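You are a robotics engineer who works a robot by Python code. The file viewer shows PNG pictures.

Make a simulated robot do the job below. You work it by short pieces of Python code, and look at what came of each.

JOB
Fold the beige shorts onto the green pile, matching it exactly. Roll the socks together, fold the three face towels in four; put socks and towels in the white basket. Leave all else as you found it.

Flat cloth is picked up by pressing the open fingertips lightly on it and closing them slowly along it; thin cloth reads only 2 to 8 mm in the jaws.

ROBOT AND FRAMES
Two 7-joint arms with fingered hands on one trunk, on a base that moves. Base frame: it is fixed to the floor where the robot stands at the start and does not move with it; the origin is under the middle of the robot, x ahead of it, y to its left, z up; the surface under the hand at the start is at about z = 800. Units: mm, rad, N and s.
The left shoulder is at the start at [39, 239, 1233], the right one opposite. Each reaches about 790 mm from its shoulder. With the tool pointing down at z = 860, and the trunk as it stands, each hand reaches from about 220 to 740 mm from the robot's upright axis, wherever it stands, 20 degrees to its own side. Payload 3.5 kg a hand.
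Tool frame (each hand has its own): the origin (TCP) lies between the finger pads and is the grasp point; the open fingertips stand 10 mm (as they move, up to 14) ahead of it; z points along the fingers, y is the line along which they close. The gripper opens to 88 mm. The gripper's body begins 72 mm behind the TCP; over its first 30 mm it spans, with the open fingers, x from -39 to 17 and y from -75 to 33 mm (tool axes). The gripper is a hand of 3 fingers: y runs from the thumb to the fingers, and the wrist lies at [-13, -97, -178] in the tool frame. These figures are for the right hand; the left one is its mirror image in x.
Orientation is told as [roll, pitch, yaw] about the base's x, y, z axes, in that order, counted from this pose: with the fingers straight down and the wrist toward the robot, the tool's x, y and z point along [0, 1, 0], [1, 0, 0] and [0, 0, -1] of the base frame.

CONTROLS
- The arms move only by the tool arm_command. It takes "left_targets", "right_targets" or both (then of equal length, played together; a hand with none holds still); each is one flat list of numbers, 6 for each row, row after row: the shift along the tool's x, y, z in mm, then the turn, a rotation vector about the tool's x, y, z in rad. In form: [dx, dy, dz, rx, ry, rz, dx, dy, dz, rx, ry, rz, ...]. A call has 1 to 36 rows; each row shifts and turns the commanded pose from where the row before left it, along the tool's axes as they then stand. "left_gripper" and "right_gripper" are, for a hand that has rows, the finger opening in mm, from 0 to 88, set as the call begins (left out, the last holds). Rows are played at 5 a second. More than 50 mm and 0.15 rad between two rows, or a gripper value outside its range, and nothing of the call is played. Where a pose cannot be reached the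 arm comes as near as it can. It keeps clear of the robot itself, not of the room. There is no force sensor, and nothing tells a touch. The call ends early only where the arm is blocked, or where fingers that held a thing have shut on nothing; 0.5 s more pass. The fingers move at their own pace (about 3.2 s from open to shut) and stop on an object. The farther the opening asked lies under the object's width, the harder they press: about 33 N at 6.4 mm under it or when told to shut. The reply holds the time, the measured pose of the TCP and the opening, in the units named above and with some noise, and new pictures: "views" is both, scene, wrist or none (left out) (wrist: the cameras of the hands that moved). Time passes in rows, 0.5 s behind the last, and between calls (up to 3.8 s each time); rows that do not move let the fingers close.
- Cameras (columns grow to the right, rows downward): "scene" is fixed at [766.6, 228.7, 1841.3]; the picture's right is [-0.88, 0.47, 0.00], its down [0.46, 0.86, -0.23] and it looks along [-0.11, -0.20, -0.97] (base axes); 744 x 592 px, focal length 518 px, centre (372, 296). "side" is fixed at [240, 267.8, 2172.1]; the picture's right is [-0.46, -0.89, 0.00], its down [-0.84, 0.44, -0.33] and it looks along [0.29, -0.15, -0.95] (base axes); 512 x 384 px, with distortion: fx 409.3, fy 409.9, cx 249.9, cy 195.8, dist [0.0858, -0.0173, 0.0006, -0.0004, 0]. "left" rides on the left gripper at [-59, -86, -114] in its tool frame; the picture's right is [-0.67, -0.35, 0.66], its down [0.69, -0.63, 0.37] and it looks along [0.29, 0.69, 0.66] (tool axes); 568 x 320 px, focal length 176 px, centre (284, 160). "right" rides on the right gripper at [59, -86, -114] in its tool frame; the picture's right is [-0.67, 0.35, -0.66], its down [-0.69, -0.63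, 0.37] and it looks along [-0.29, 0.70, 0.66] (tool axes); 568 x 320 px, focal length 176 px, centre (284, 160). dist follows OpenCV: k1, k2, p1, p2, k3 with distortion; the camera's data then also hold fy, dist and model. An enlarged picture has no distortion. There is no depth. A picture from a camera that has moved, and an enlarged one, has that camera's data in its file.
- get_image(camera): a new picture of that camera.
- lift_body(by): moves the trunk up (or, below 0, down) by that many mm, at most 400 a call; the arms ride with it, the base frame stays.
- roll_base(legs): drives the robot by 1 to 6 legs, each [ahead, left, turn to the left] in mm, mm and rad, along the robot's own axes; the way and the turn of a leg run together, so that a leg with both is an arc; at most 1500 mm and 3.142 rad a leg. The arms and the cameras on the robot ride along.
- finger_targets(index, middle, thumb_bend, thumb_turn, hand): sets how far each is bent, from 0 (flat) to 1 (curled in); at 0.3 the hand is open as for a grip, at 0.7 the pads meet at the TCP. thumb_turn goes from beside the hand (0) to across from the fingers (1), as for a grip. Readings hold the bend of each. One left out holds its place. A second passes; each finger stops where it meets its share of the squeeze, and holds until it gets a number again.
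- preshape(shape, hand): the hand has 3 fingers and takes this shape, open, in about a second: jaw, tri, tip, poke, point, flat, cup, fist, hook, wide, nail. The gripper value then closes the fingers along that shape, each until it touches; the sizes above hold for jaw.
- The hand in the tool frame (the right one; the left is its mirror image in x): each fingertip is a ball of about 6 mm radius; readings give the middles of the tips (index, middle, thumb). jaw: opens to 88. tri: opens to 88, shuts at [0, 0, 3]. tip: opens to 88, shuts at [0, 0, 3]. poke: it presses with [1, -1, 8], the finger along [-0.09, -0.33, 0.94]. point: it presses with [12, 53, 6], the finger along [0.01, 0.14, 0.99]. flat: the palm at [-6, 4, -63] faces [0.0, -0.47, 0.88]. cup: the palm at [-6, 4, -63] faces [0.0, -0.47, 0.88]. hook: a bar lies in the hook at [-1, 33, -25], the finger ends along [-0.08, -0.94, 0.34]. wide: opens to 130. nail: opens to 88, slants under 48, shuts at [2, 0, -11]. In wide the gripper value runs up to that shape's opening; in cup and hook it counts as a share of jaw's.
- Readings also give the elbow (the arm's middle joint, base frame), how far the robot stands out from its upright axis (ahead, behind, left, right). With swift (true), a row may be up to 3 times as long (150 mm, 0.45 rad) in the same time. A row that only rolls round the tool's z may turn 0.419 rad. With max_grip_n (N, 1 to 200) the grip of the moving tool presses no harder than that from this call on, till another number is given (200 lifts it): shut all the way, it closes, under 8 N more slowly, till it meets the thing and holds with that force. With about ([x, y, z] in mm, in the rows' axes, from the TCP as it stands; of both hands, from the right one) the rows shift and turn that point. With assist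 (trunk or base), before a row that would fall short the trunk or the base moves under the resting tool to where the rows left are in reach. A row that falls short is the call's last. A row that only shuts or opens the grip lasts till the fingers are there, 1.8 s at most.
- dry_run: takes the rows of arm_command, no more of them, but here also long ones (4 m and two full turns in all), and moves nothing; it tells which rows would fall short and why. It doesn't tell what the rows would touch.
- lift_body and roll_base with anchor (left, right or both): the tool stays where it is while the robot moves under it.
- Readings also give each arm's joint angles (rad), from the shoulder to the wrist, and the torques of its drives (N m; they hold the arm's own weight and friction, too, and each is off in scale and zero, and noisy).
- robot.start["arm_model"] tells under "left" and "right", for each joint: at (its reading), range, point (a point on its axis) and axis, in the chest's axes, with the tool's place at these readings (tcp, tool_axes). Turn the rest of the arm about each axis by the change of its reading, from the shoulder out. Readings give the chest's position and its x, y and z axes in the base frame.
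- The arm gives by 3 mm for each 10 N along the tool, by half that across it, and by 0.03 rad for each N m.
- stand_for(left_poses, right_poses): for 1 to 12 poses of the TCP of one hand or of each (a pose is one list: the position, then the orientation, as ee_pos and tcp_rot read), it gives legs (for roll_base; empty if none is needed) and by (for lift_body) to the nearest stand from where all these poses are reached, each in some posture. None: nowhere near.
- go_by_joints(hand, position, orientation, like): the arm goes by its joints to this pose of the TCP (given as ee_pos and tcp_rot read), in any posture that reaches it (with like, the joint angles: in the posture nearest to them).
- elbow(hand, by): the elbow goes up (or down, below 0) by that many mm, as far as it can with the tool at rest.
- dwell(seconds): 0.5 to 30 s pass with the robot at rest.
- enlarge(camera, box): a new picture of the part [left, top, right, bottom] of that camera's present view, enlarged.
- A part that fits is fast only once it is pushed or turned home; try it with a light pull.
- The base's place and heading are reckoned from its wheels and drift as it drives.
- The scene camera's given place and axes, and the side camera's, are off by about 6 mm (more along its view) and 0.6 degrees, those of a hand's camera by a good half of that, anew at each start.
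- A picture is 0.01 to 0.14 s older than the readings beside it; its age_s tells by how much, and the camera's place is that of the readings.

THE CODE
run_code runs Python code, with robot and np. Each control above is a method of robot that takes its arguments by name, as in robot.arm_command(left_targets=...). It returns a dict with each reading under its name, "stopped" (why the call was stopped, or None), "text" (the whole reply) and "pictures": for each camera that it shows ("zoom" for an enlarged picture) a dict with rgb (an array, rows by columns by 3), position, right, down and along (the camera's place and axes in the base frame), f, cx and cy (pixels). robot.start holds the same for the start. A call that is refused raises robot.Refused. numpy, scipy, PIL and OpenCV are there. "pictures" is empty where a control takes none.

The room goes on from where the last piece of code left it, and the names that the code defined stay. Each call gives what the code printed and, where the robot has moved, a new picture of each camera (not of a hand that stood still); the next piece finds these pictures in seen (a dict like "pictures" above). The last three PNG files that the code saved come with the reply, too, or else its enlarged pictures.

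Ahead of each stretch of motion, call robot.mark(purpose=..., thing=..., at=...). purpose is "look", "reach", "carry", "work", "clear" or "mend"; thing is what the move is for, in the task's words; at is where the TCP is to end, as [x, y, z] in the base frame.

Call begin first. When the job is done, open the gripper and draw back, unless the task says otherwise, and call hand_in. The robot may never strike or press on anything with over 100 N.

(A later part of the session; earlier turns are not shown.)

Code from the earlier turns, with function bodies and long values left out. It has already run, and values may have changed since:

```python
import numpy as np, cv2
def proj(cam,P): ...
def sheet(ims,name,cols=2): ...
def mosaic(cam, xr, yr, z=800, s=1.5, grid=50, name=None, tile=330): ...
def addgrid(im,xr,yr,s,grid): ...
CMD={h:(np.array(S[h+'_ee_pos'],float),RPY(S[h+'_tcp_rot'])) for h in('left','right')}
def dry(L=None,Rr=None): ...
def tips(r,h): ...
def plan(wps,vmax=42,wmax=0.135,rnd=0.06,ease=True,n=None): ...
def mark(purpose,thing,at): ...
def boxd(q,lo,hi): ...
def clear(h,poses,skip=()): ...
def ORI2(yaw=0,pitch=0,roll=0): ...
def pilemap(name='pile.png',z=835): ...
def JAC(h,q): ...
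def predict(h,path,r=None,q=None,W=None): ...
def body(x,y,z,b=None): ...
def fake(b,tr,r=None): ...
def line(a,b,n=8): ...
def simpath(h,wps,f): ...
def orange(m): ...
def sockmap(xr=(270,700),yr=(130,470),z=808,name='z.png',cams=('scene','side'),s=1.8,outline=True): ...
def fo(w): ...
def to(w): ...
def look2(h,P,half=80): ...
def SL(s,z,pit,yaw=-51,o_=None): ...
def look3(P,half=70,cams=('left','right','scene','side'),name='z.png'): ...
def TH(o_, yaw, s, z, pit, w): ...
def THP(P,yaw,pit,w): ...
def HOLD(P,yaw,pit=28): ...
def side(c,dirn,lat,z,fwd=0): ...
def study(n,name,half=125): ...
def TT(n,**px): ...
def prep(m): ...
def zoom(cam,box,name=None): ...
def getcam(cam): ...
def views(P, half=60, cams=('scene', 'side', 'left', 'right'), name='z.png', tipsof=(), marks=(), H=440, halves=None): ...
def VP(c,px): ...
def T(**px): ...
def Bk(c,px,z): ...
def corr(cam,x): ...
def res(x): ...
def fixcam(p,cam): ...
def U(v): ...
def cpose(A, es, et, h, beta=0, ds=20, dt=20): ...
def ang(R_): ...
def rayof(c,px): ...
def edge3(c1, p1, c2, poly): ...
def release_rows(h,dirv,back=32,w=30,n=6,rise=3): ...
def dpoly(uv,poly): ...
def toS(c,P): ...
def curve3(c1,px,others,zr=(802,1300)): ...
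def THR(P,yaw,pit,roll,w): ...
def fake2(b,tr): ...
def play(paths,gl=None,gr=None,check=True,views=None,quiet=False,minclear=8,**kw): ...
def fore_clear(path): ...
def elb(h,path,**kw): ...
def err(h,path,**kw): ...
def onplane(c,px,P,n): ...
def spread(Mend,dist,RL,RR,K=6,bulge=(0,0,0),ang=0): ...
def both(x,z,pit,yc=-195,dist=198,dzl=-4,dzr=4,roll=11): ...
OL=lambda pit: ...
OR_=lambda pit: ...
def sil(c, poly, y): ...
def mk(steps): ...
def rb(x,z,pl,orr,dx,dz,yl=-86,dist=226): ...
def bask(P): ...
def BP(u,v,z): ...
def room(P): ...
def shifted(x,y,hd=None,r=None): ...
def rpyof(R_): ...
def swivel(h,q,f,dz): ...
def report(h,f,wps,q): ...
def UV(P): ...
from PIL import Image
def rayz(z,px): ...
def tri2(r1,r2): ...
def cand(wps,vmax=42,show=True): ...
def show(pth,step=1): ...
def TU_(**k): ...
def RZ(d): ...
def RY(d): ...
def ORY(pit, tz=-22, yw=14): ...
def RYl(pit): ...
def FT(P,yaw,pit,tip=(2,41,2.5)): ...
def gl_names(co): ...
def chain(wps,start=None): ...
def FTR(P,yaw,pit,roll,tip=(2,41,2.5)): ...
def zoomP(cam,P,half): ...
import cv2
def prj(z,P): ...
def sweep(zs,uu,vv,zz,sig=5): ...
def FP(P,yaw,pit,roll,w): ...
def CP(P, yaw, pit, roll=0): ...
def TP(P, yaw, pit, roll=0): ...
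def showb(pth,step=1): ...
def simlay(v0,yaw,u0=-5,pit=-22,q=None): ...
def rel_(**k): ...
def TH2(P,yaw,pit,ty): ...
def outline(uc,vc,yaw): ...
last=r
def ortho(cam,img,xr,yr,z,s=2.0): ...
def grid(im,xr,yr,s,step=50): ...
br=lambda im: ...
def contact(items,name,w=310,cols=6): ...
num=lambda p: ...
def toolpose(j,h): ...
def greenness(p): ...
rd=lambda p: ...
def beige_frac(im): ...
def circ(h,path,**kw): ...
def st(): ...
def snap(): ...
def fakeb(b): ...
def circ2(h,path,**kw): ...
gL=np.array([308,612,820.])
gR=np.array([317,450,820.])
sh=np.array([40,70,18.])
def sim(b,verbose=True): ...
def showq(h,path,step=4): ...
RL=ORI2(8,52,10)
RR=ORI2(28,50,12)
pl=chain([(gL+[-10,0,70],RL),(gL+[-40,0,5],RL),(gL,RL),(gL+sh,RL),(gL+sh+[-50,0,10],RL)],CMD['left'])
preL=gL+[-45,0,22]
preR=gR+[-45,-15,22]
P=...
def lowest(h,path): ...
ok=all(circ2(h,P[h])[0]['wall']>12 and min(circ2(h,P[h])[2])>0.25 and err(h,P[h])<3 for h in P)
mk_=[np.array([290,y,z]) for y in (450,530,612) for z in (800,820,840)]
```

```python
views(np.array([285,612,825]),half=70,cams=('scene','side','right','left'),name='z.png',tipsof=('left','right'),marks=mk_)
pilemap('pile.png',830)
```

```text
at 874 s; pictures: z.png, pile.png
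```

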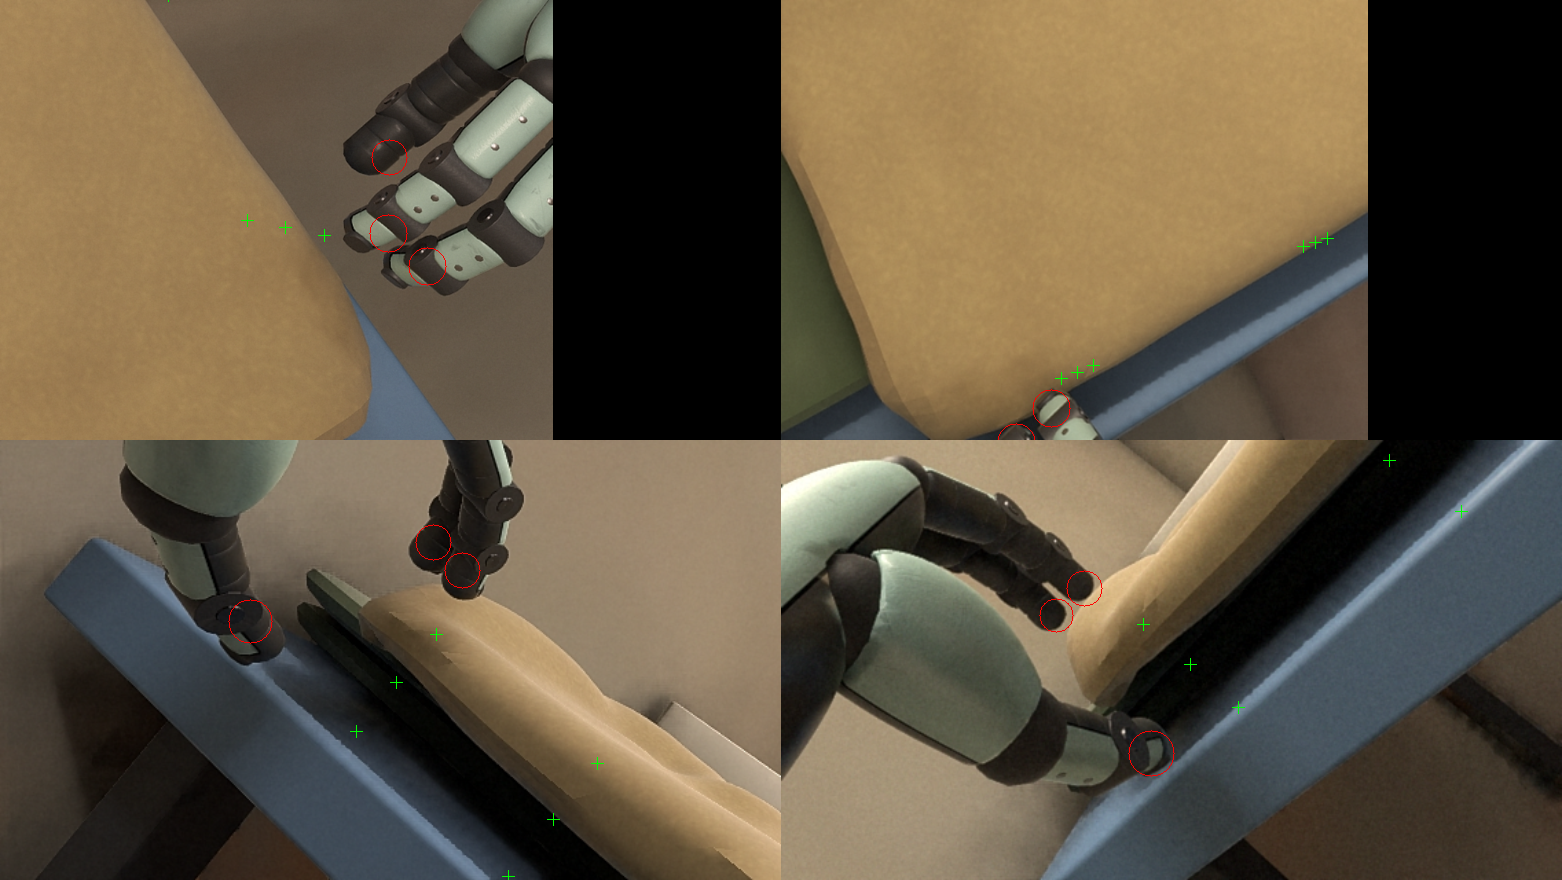

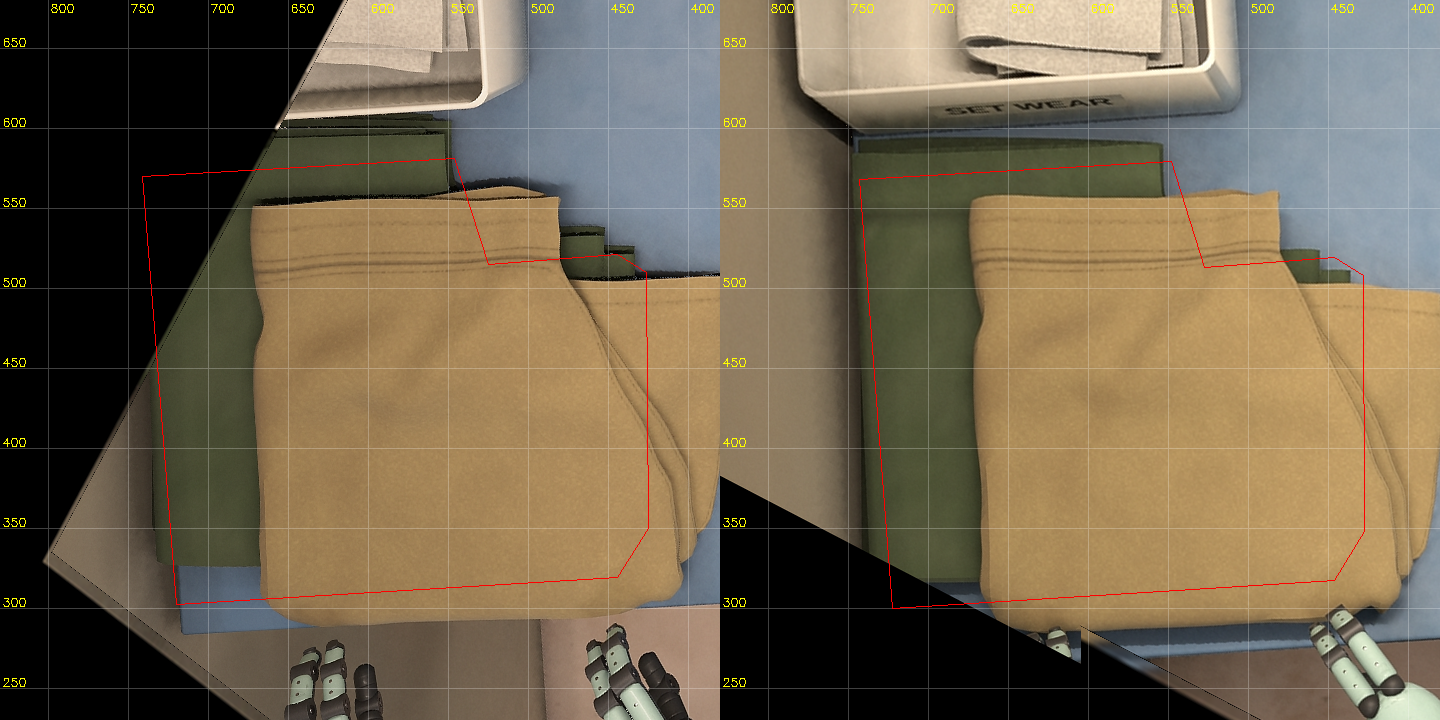

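```python
def elev(cam,xpl,yr=(370,770),zr=(770,890),s=3.5):
    c=getcam(cam); ys=np.arange(yr[1],yr[0],-1/s); zs=np.arange(zr[1],zr[0],-1/s)
    Z,Y=np.meshgrid(zs,ys,indexing='ij'); X=xpl(Y); P=np.stack([X,Y,Z],-1).reshape(-1,3)
    uv=proj(c,P); H,W=c['rgb'].shape[:2]; good=~np.isnan(uv).any(1)&(uv[:,0]>0)&(uv[:,0]<W)&(uv[:,1]>0)&(uv[:,1]<H)
    z=zoom(cam,[uv[good,0].min(),uv[good,1].min(),uv[good,0].max(),uv[good,1].max()])
    px=np.nan_to_num(proj(z,P),nan=-9).reshape(X.shape+(2,)).astype(np.float32)
    im=cv2.remap(z['rgb'],px[...,0],px[...,1],cv2.INTER_CUBIC); im=(255*(im/255.)**0.55).astype(np.uint8)
    for zz in range(780,890,20): r_=int((zr[1]-zz)*s); cv2.line(im,(0,r_),(im.shape[1],r_),(255,255,255),1); cv2.putText(im,str(zz),(2,r_-2),0,0.45,(255,255,0),1)
    for y in range(400,770,50): c_=int((yr[1]-y)*s); cv2.line(im,(c_,0),(c_,im.shape[0]),(255,255,255),1); cv2.putText(im,str(y),(c_+2,12),0,0.45,(255,255,0),1)
    return im
print(getcam('left')['position'],getcam('right')['position'])
o=np.vstack([elev('right',lambda y:303-0.04*(y-500)),elev('left',lambda y:303-0.04*(y-500)),elev('right',lambda y:322+0*y)])
Image.fromarray(o).save('z.png')
```

```text
[140.4 519.3 835.7] [119.39805436 395.69487493 856.73000048]
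at 874 s; pictures: z.png
```

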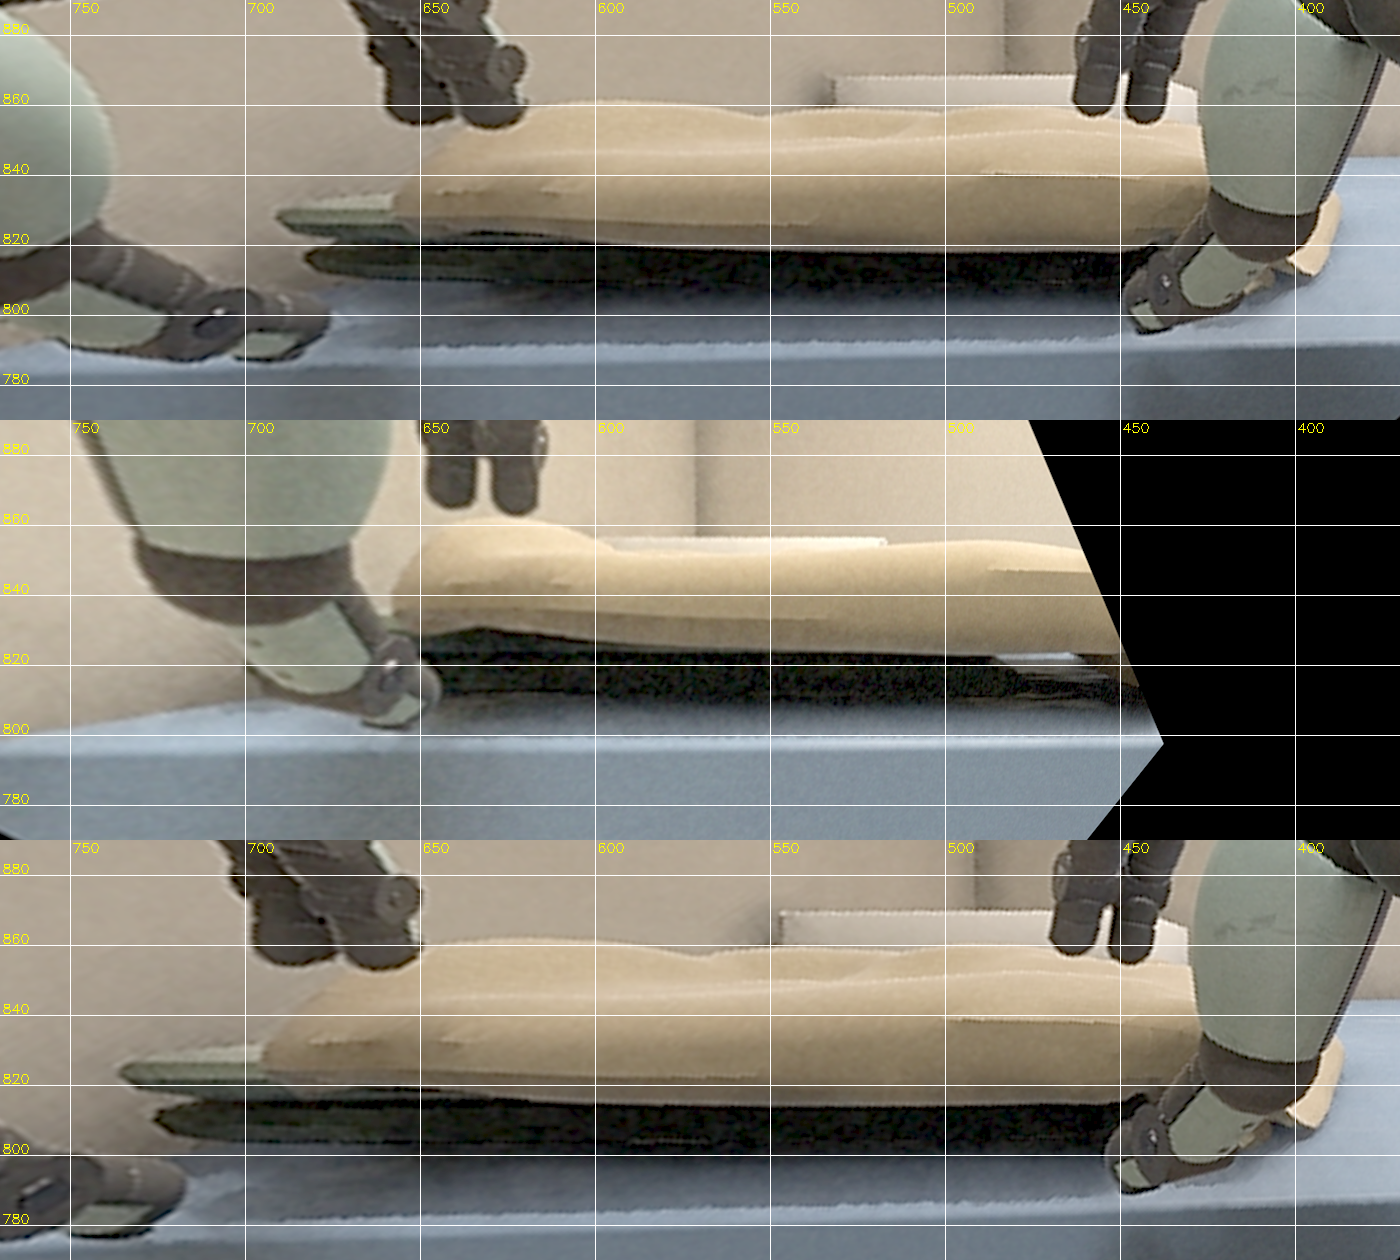

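```python
RL=ORI2(7,61,8); RR=ORI2(24,59,10)
def fromthumb(P,R,half=31): return np.array(P,float)-R@np.array([0,-half,3.])
gL=fromthumb([300,616,812.5],RL); gR=fromthumb([305,463,812],RR)
print(gL,gR,[ (g+R@np.array([0,31,3.])).round(1) for g,R in ((gL,RL),(gR,RR))])
P=plan({'left':[(gL+[-28,-3,2],RL),(gL,RL)],'right':[(gR+[-28,-10,2],RR),(gR,RR)]},vmax=[12,9],wmax=0.06)
for h in P: print(h,len(P[h]),circ2(h,P[h]),err(h,P[h]),clear(h,P[h]))
sh=np.array([40,70,12.])
for h,g,R in (('left',gL,RL),('right',gR,RR)):
    pp=P[h]+line((g,R),(g+sh,R)); print(circ2(h,pp),clear(h,pp))
print(np.linalg.norm((gL+RL@[-59,-86,-114])-(gR+RR@[59,-86,-114])))
print(dry(L=P['left']+line((gL,RL),(gL+sh,RL)),Rr=P['right']+line((gR,RR),(gR+sh,RR))))
```

```text
[312.38900002 617.10052313 841.05348538] [317.48422424 467.98808996 840.09382679] [array([329.8, 619.7, 866.7]), array([334.2, 476. , 865.1])]
left 9 ({'wall': 26, 'table': 187, 'pile': 164}, 'marg', [1.28, 0.67, 2.37, 0.93, 2.49, 2.5, 2.45], 'dist', 453, 503) 0.4 (20, 8, 'thumb', 'table')
right 9 ({'wall': 391, 'table': 111, 'pile': 137}, 'marg', [1.85, 0.41, 1.22, 1.05, 2.22, 1.25, 0.53], 'dist', 476, 533) 0.3 (19, 8, 'thumb', 'table')
({'wall': 26, 'table': 173, 'pile': 153}, 'marg', [1.28, 0.67, 2.37, 0.9, 2.49, 2.35, 2.45], 'dist', 453, 550) (15, 11, 'thumb', 'table')
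({'wall': 371, 'table': 111, 'pile': 113}, 'marg', [1.85, 0.11, 1.22, 0.38, 2.22, 1.25, 0.33], 'dist', 476, 586) (15, 10, 'thumb', 'table')
89.04954001461367
right hand would fall short: row 17 (row 17: the arm would meet the robot's body; short by 4.0 mm and 0.0 rad; the last pose is in reach with the trunk moved by -50.0 mm; with assist the robot looks for a place from which the rows are in reach)
left fingertips at the last pose, as now bent (base frame): [[369.0, 687.0, 876.0], [366.0, 700.0, 877.0], [339.0, 688.0, 825.0]]
right fingertips at the last pose, as now bent (base frame): [[370.0, 550.0, 876.0], [378.0, 538.0, 875.0], [346.0, 533.0, 826.0]]
at 874 s; pictures: scene, side
```

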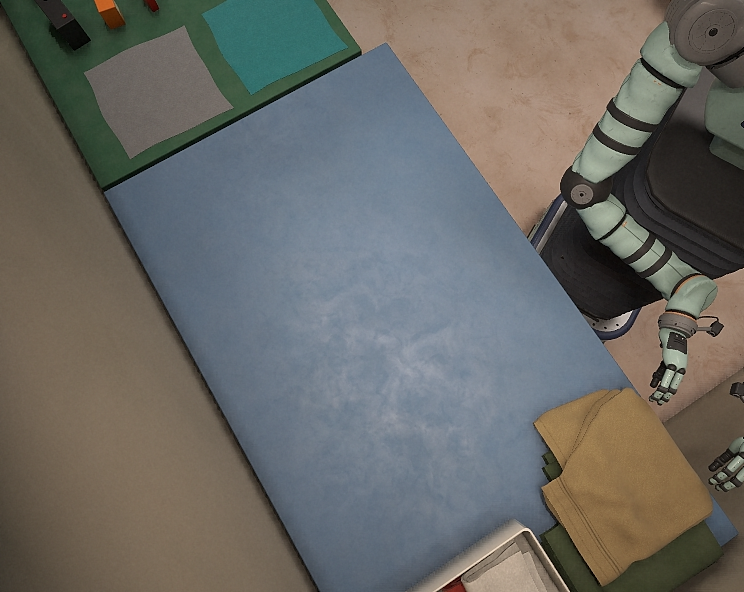

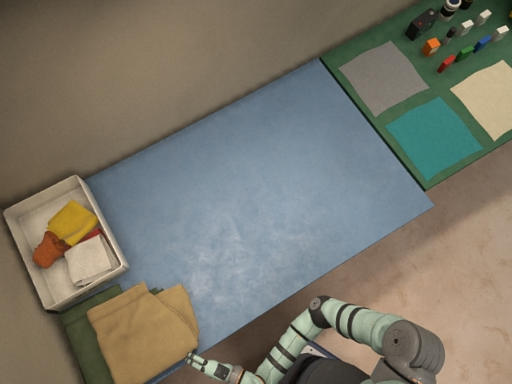

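```python
for yw,pt,ro in ((34,57,12),(38,56,14),(42,55,14),(32,56,20)):
    R_=ORI2(yw,pt,ro); g=fromthumb([306,458,812.5],R_)
    pp=line(CMD['right'],(g+[-26,-14,2],R_),4)+line((g+[-26,-14,2],R_),(g,R_),4)+line((g,R_),(g+[50,82,12],R_))
    pl=line(CMD['left'],(gL+[-28,-3,2],RL),4)+line((gL+[-28,-3,2],RL),(gL,RL),4)+line((gL,RL),(gL+[50,82,12],RL))
    print(yw,pt,ro,g.round(),circ2('right',pp),clear('right',pp)); print('   ',dry(L=pl,Rr=pp)[:150].replace('\n',' '))
    print('    tips',[(g+R_@np.array(t)).round().tolist() for t in ((5,31,3),(-9,31,3))])
```

```text
34 57 12 [318. 466. 840.] ({'wall': 378, 'table': 94, 'pile': 105}, 'marg', [1.87, 0.29, 1.14, 0.59, 2.18, 1.34, 0.34], 'dist', 478, 576) (15, 8, 'thumb', 'table')
    every row is in reach left fingertips at the last pose, as now bent (base frame): [[379.0, 698.0, 876.0], [376.0, 712.0, 877.0], [349.0, 699.0, 825.0]
    tips [[331.0, 480.0, 865.0], [340.0, 470.0, 863.0]]
38 56 14 [318. 467. 840.] ({'wall': 383, 'table': 87, 'pile': 109}, 'marg', [1.88, 0.37, 1.11, 0.67, 2.14, 1.36, 0.3], 'dist', 476, 571) (15, 8, 'thumb', 'table')
    every row is in reach left fingertips at the last pose, as now bent (base frame): [[379.0, 698.0, 876.0], [376.0, 712.0, 877.0], [349.0, 699.0, 825.0]
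    tips [[330.0, 483.0, 865.0], [340.0, 474.0, 863.0]]
42 55 14 [318. 468. 840.] ({'wall': 387, 'table': 84, 'pile': 112}, 'marg', [1.88, 0.41, 1.08, 0.71, 2.1, 1.38, 0.27], 'dist', 474, 568) (15, 7, 'thumb', 'table')
    every row is in reach left fingertips at the last pose, as now bent (base frame): [[379.0, 698.0, 876.0], [376.0, 712.0, 877.0], [349.0, 699.0, 825.0]
    tips [[328.0, 485.0, 864.0], [340.0, 476.0, 862.0]]
32 56 20 [319. 465. 840.] ({'wall': 384, 'table': 86, 'pile': 107}, 'marg', [1.87, 0.35, 1.12, 0.65, 2.11, 1.36, 0.23], 'dist', 476, 572) (14, 8, 'thumb', 'table')
    every row is in reach left fingertips at the last pose, as now bent (base frame): [[379.0, 698.0, 876.0], [376.0, 712.0, 877.0], [349.0, 699.0, 825.0]
    tips [[332.0, 480.0, 865.0], [342.0, 471.0, 862.0]]
at 874 s; pictures: scene, side
```

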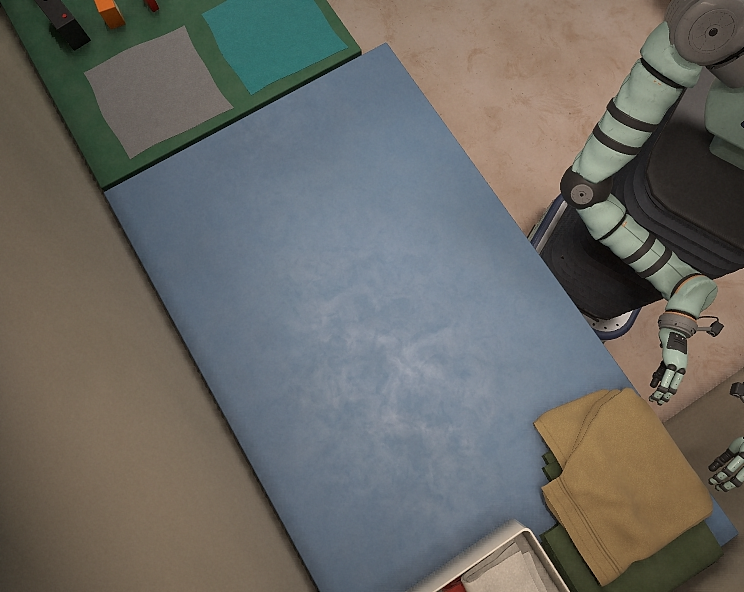

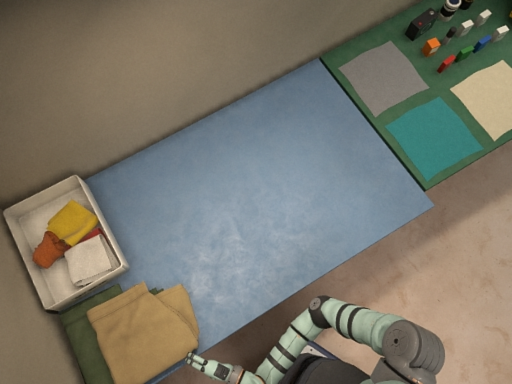

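```python
RR=ORI2(34,57,12); gR=fromthumb([306,460,812.5],RR)
mark('mend','beige shorts',gL.round().tolist())
P=plan({'left':[(gL+[-28,-3,2],RL),(gL,RL)],'right':[(gR+[-27,-15,2],RR),(gR,RR)]},vmax=[12,9],wmax=0.06)
for h in P: print(h,len(P[h]),circ2(h,P[h]),err(h,P[h]),clear(h,P[h]))
r=play(P,gl=50,gr=50); print(last['left_joint torques'],last['right_joint torques'])
print(tips(last,'left').round(1).tolist(),tips(last,'right').round(1).tolist())
views(np.array([310,540,835]),half=110,cams=('scene','side','right','left'),name='z.png',tipsof=('left','right'))
```

```text
left 8 ({'wall': 27, 'table': 187, 'pile': 164}, 'marg', [1.29, 0.67, 2.37, 0.93, 2.49, 2.5, 2.46], 'dist', 454, 503) 0.3 (20, 7, 'thumb', 'table')
right 8 ({'wall': 406, 'table': 94, 'pile': 148}, 'marg', [1.85, 0.57, 1.15, 1.05, 2.22, 1.32, 0.52], 'dist', 475, 512) 0.3 (16, 7, 'thumb', 'table')
t 876.1 stopped None base [-99.8, 131.0, 0.534] chest [-94.7, 131.1, 1190.6]
left [311.2, 618.3, 840.4] err [-1.2  1.2 -0.7] rpy [  7.5 -60.8   7.6] w 50.0 elbow [-145.0, 463.0, 906.0] tips [[-5.4, 31.1, 2.7], [9.1, 30.4, 2.9], [0.2, -30.6, 2.5]]
right [317.4, 468.9, 840.3] err [-0.9  1.4  0.2] rpy [ 11.7 -56.9  34.2] w 49.0 elbow [240.0, 59.0, 967.0] tips [[4.9, 31.5, 2.9], [-9.1, 31.0, 2.9], [-0.2, -30.9, 3.1]]
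[8.58, 2.31, 2.02, 4.46, 0.06, 0.4, -0.06] [7.46, -0.94, 3.46, 2.95, -0.5, -0.36, 0.27]
[[329.8, 615.7, 865.9], [326.1, 629.8, 866.1], [298.5, 617.1, 812.5]] [[329.9, 483.9, 865.7], [339.3, 473.7, 863.7], [305.3, 461.2, 812.7]]
at 876 s; pictures: scene, right, left, side, z.png
```

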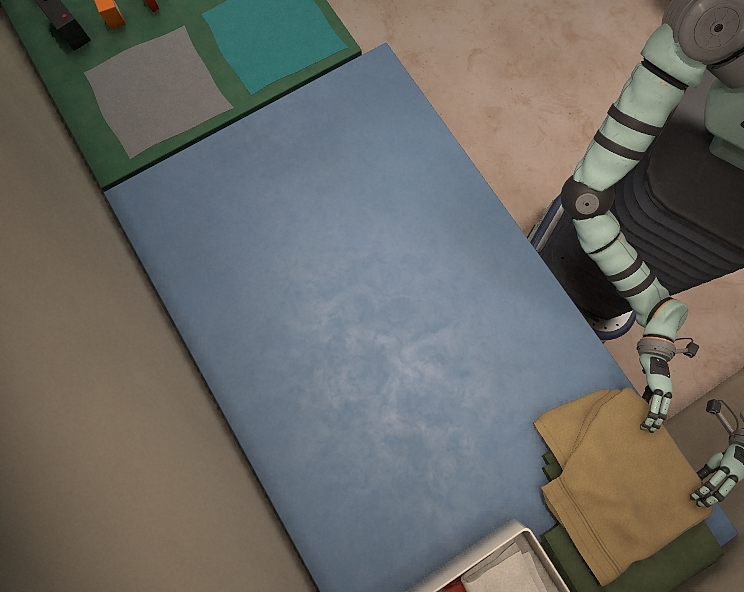

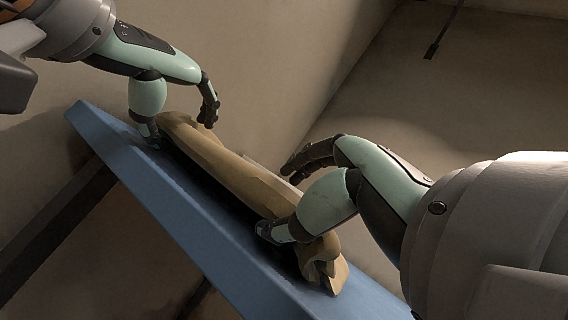

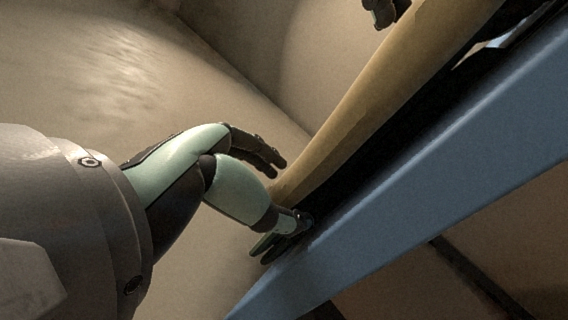

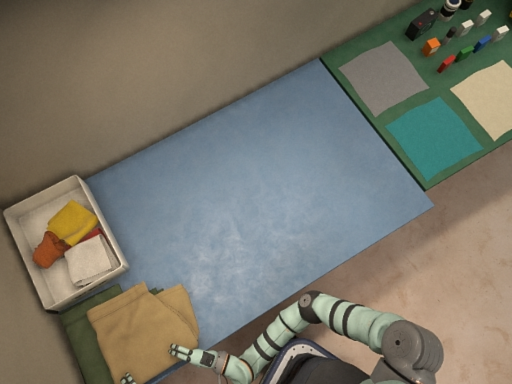

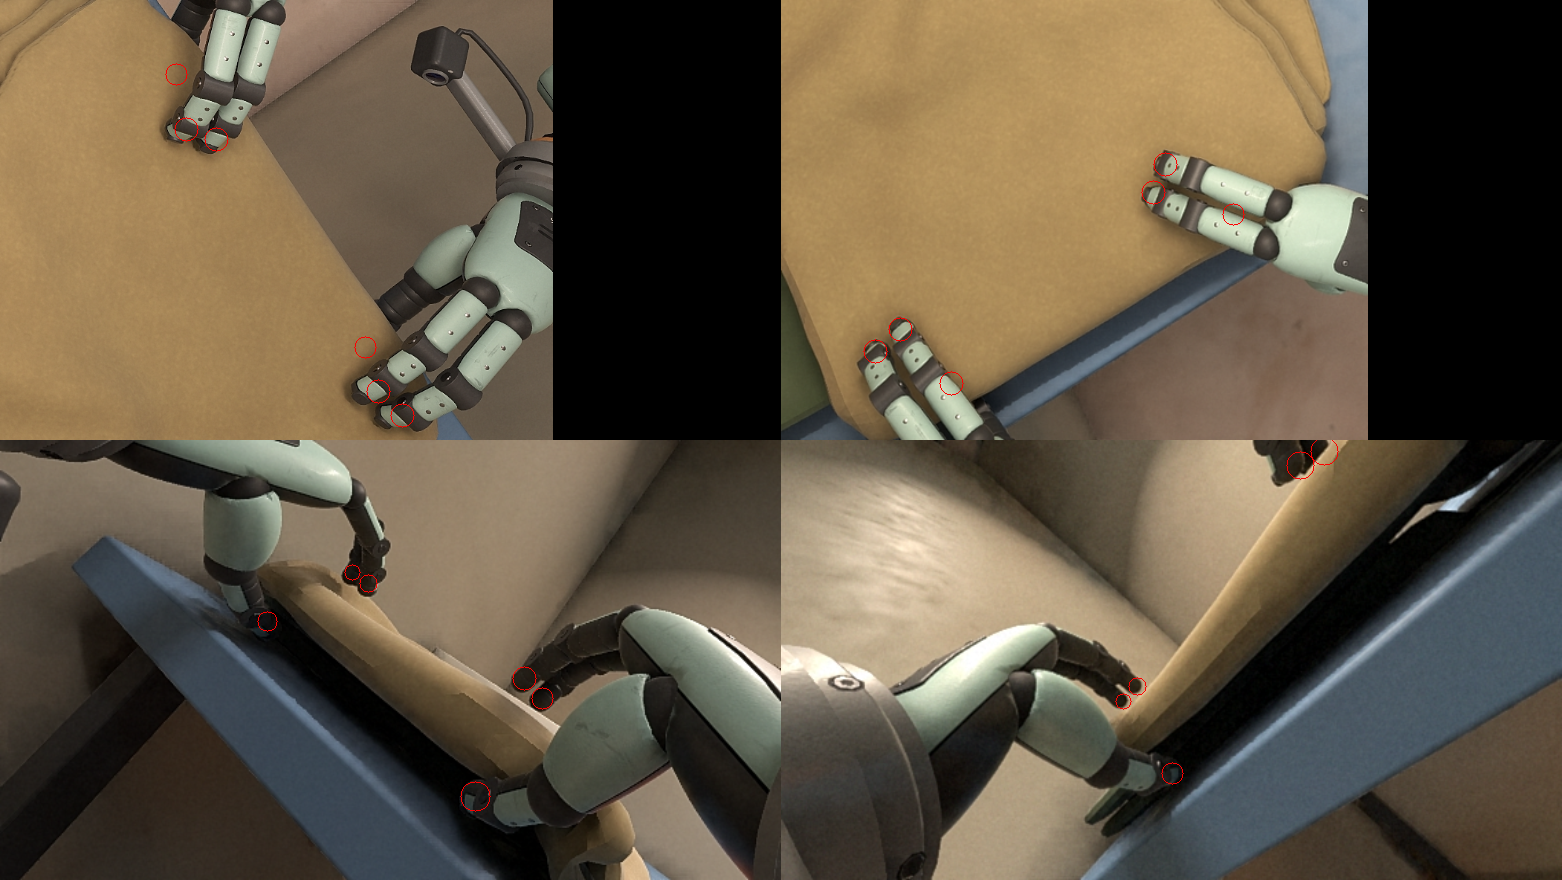

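```python
r=play({'left':[CMD['left']]*9,'right':[CMD['right']]*9},gl=0,gr=0,max_grip_n=12)
print(last['left_joint torques'],last['right_joint torques'])
print(tips(last,'left').round(1).tolist(),tips(last,'right').round(1).tolist())
views(np.array([310,540,835]),half=110,cams=('scene','side','right','left'),name='z.png',tipsof=())
pilemap('pile.png',840)
```

```text
t 880.3 stopped None base [-99.8, 131.0, 0.534] chest [-95.9, 130.4, 1190.7]
left [310.5, 618.8, 842.9] err [-1.9  1.7  1.8] rpy [  7.4 -61.    7.8] w 0.0 elbow [-145.0, 463.0, 906.0] tips [[-10.9, 4.9, 3.8], [8.2, 6.0, 5.2], [-1.1, -10.8, 3.5]]
right [316.9, 469.0, 841.3] err [-1.4  1.5  1.2] rpy [ 11.7 -57.2  34.1] w 0.0 elbow [240.0, 60.0, 967.0] tips [[9.3, 3.7, 4.3], [-9.5, 8.4, 3.8], [1.4, -10.0, 3.4]]
[5.34, 1.48, 0.05, 2.35, -0.32, -0.34, -0.14] [6.08, -0.6, 2.56, 2.78, 0.42, 0.16, 0.17]
[[318.7, 609.5, 844.7], [315.7, 628.4, 846.2], [308.5, 617.9, 831.7]] [[314.6, 479.5, 843.1], [329.4, 467.1, 845.3], [313.4, 469.1, 831.2]]
at 882 s; pictures: scene, right, left, side, z.png, pile.png
```

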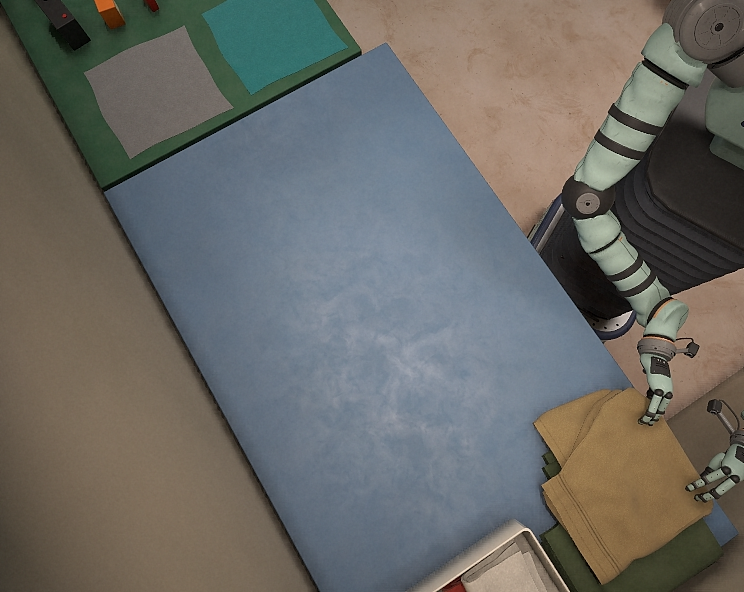

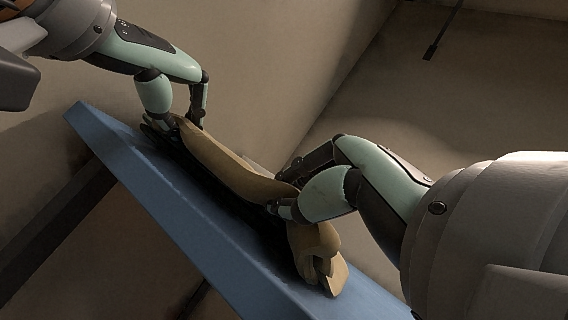

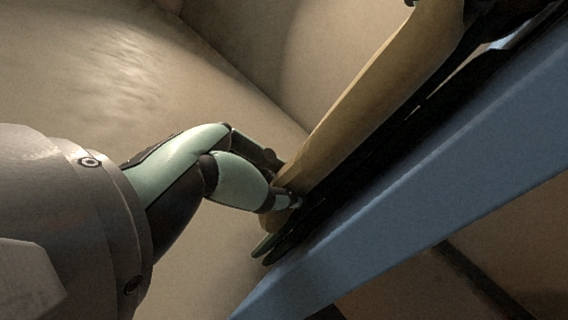

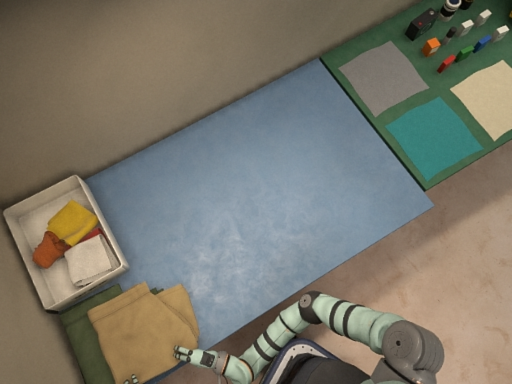

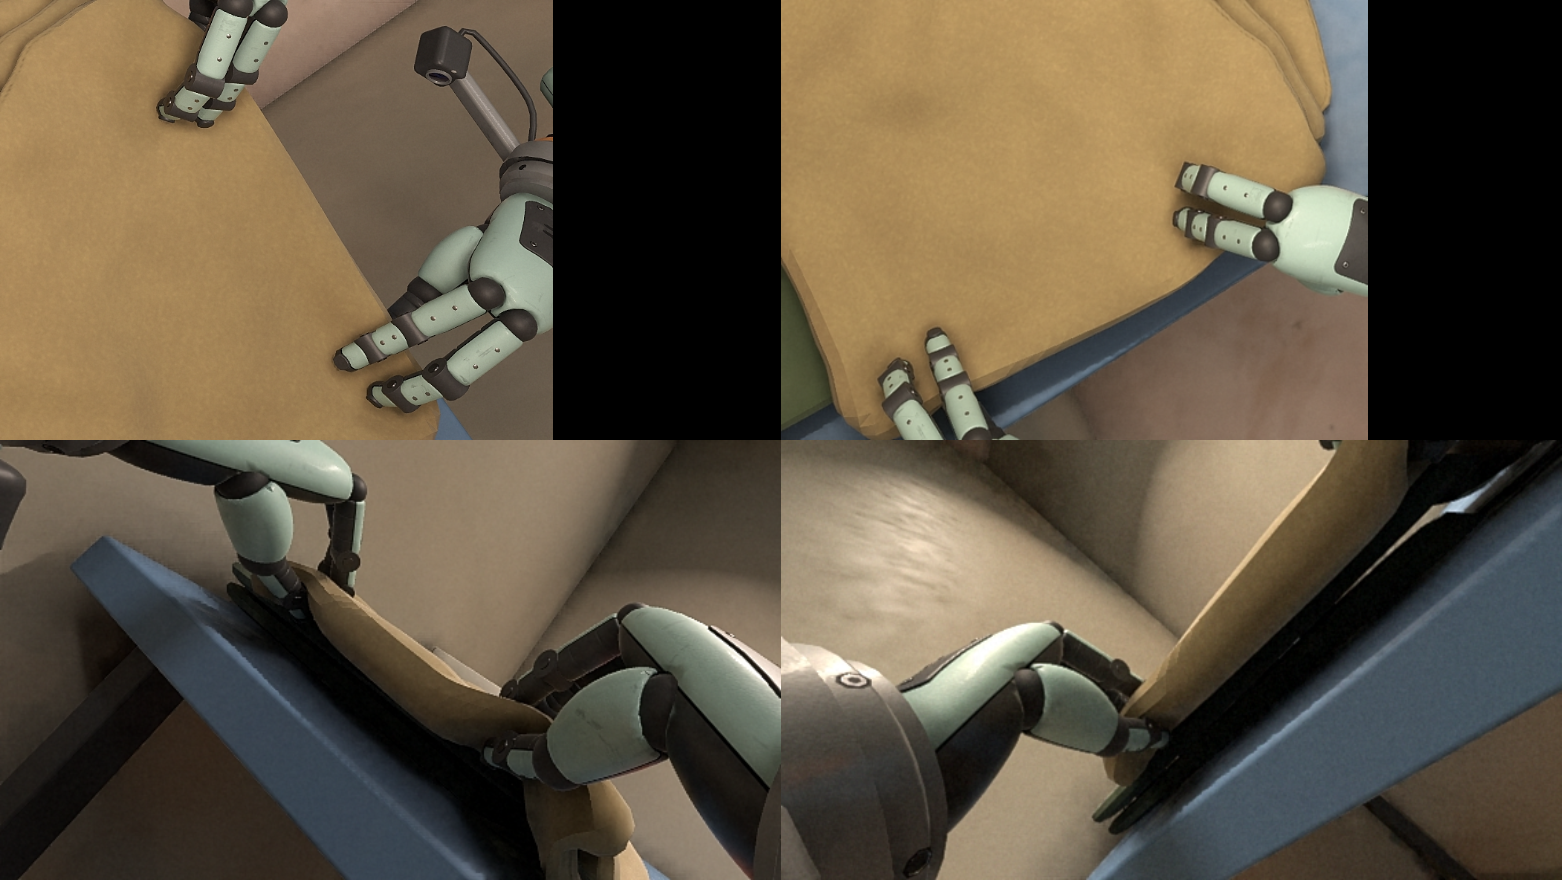

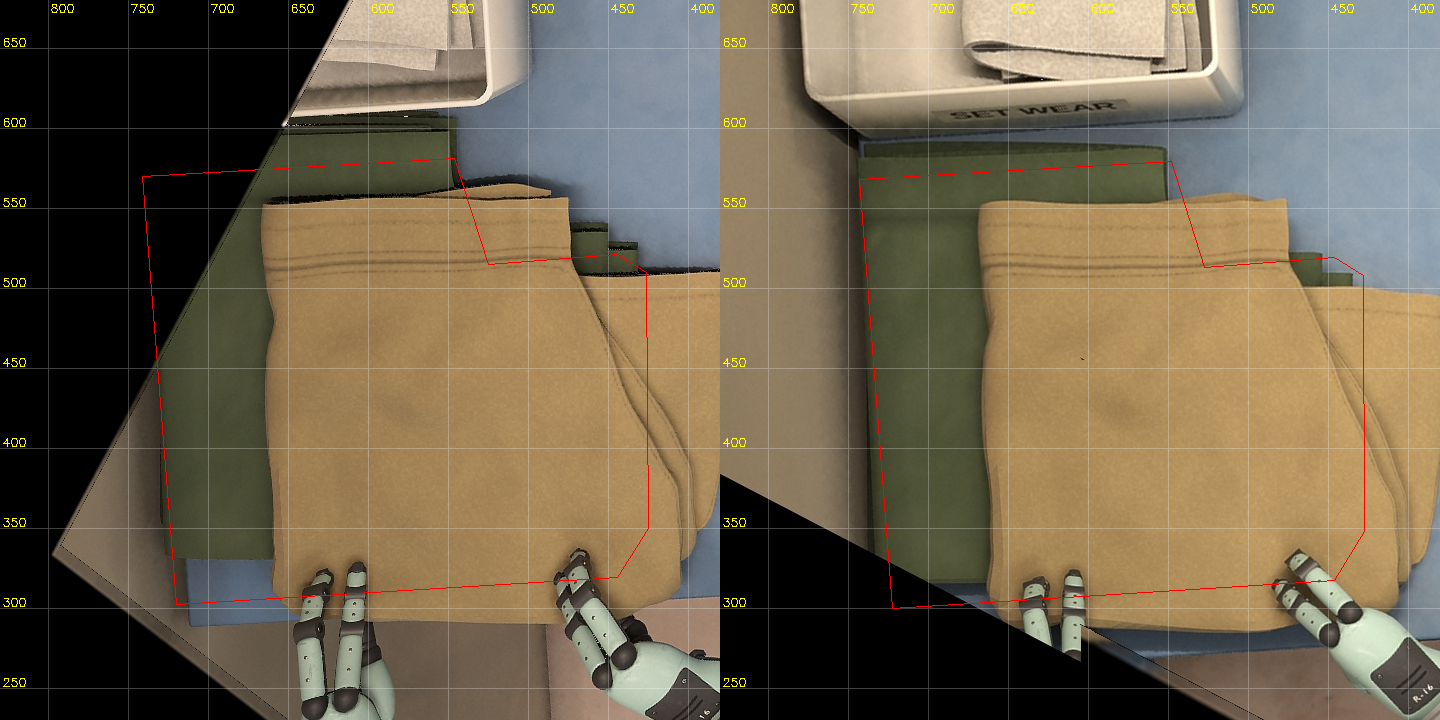

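```python
mark('mend','beige shorts',(gL+[35,72,10]).round().tolist())
w1=np.array([2,5,10.]); w2=np.array([16,36,12.])
P=plan({'left':[(gL+w1,RL),(gL+w2,RL)],'right':[(gR+w1,RR),(gR+w2,RR)]},vmax=[6,8])
for h in P: print(h,len(P[h]),circ2(h,P[h]),err(h,P[h]),clear(h,P[h]))
r=play(P); print(last['left_joint torques'],last['right_joint torques'])
def pm(z=840,name='pile.png',xr=(260,630),yr=(350,780),s=2.0):
    sheet([addgrid(mosaic(c,xr,yr,z=z,s=s,grid=0),xr,yr,s,50) for c in ('scene','side')],name)
pm()
```

```text
left 8 ({'wall': 47, 'table': 183, 'pile': 161}, 'marg', [1.44, 0.67, 2.43, 1.14, 2.5, 2.46, 2.57], 'dist', 502, 521) 0.2 (21, 0, 'thumb', 'table')
right 8 ({'wall': 389, 'table': 95, 'pile': 133}, 'marg', [1.99, 0.48, 1.15, 1.03, 2.22, 1.49, 0.5], 'dist', 511, 535) 0.2 (17, 0, 'thumb', 'table')
t 884.3 stopped None base [-99.8, 131.0, 0.534] chest [-95.1, 130.9, 1191.4]
left [327.3, 654.3, 852.9] err [-1.1  1.2 -0.2] rpy [  7.6 -61.    7.4] w 0.0 elbow [-124.0, 490.0, 922.0] tips [[-11.5, 4.1, 4.0], [8.2, 6.0, 5.2], [-1.1, -10.8, 3.5]]
right [333.3, 503.7, 851.9] err [-1.   0.2 -0.2] rpy [ 11.8 -56.9  34.1] w 0.0 elbow [237.0, 92.0, 984.0] tips [[9.2, 3.3, 4.5], [-8.1, 7.8, 4.1], [1.4, -10.0, 3.4]]
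[9.09, 4.19, 3.66, 4.14, 0.15, 0.14, -0.21] [7.27, 0.19, 3.63, 1.52, -0.11, -0.65, 0.17]
at 884 s; pictures: scene, right, left, side, pile.png
```

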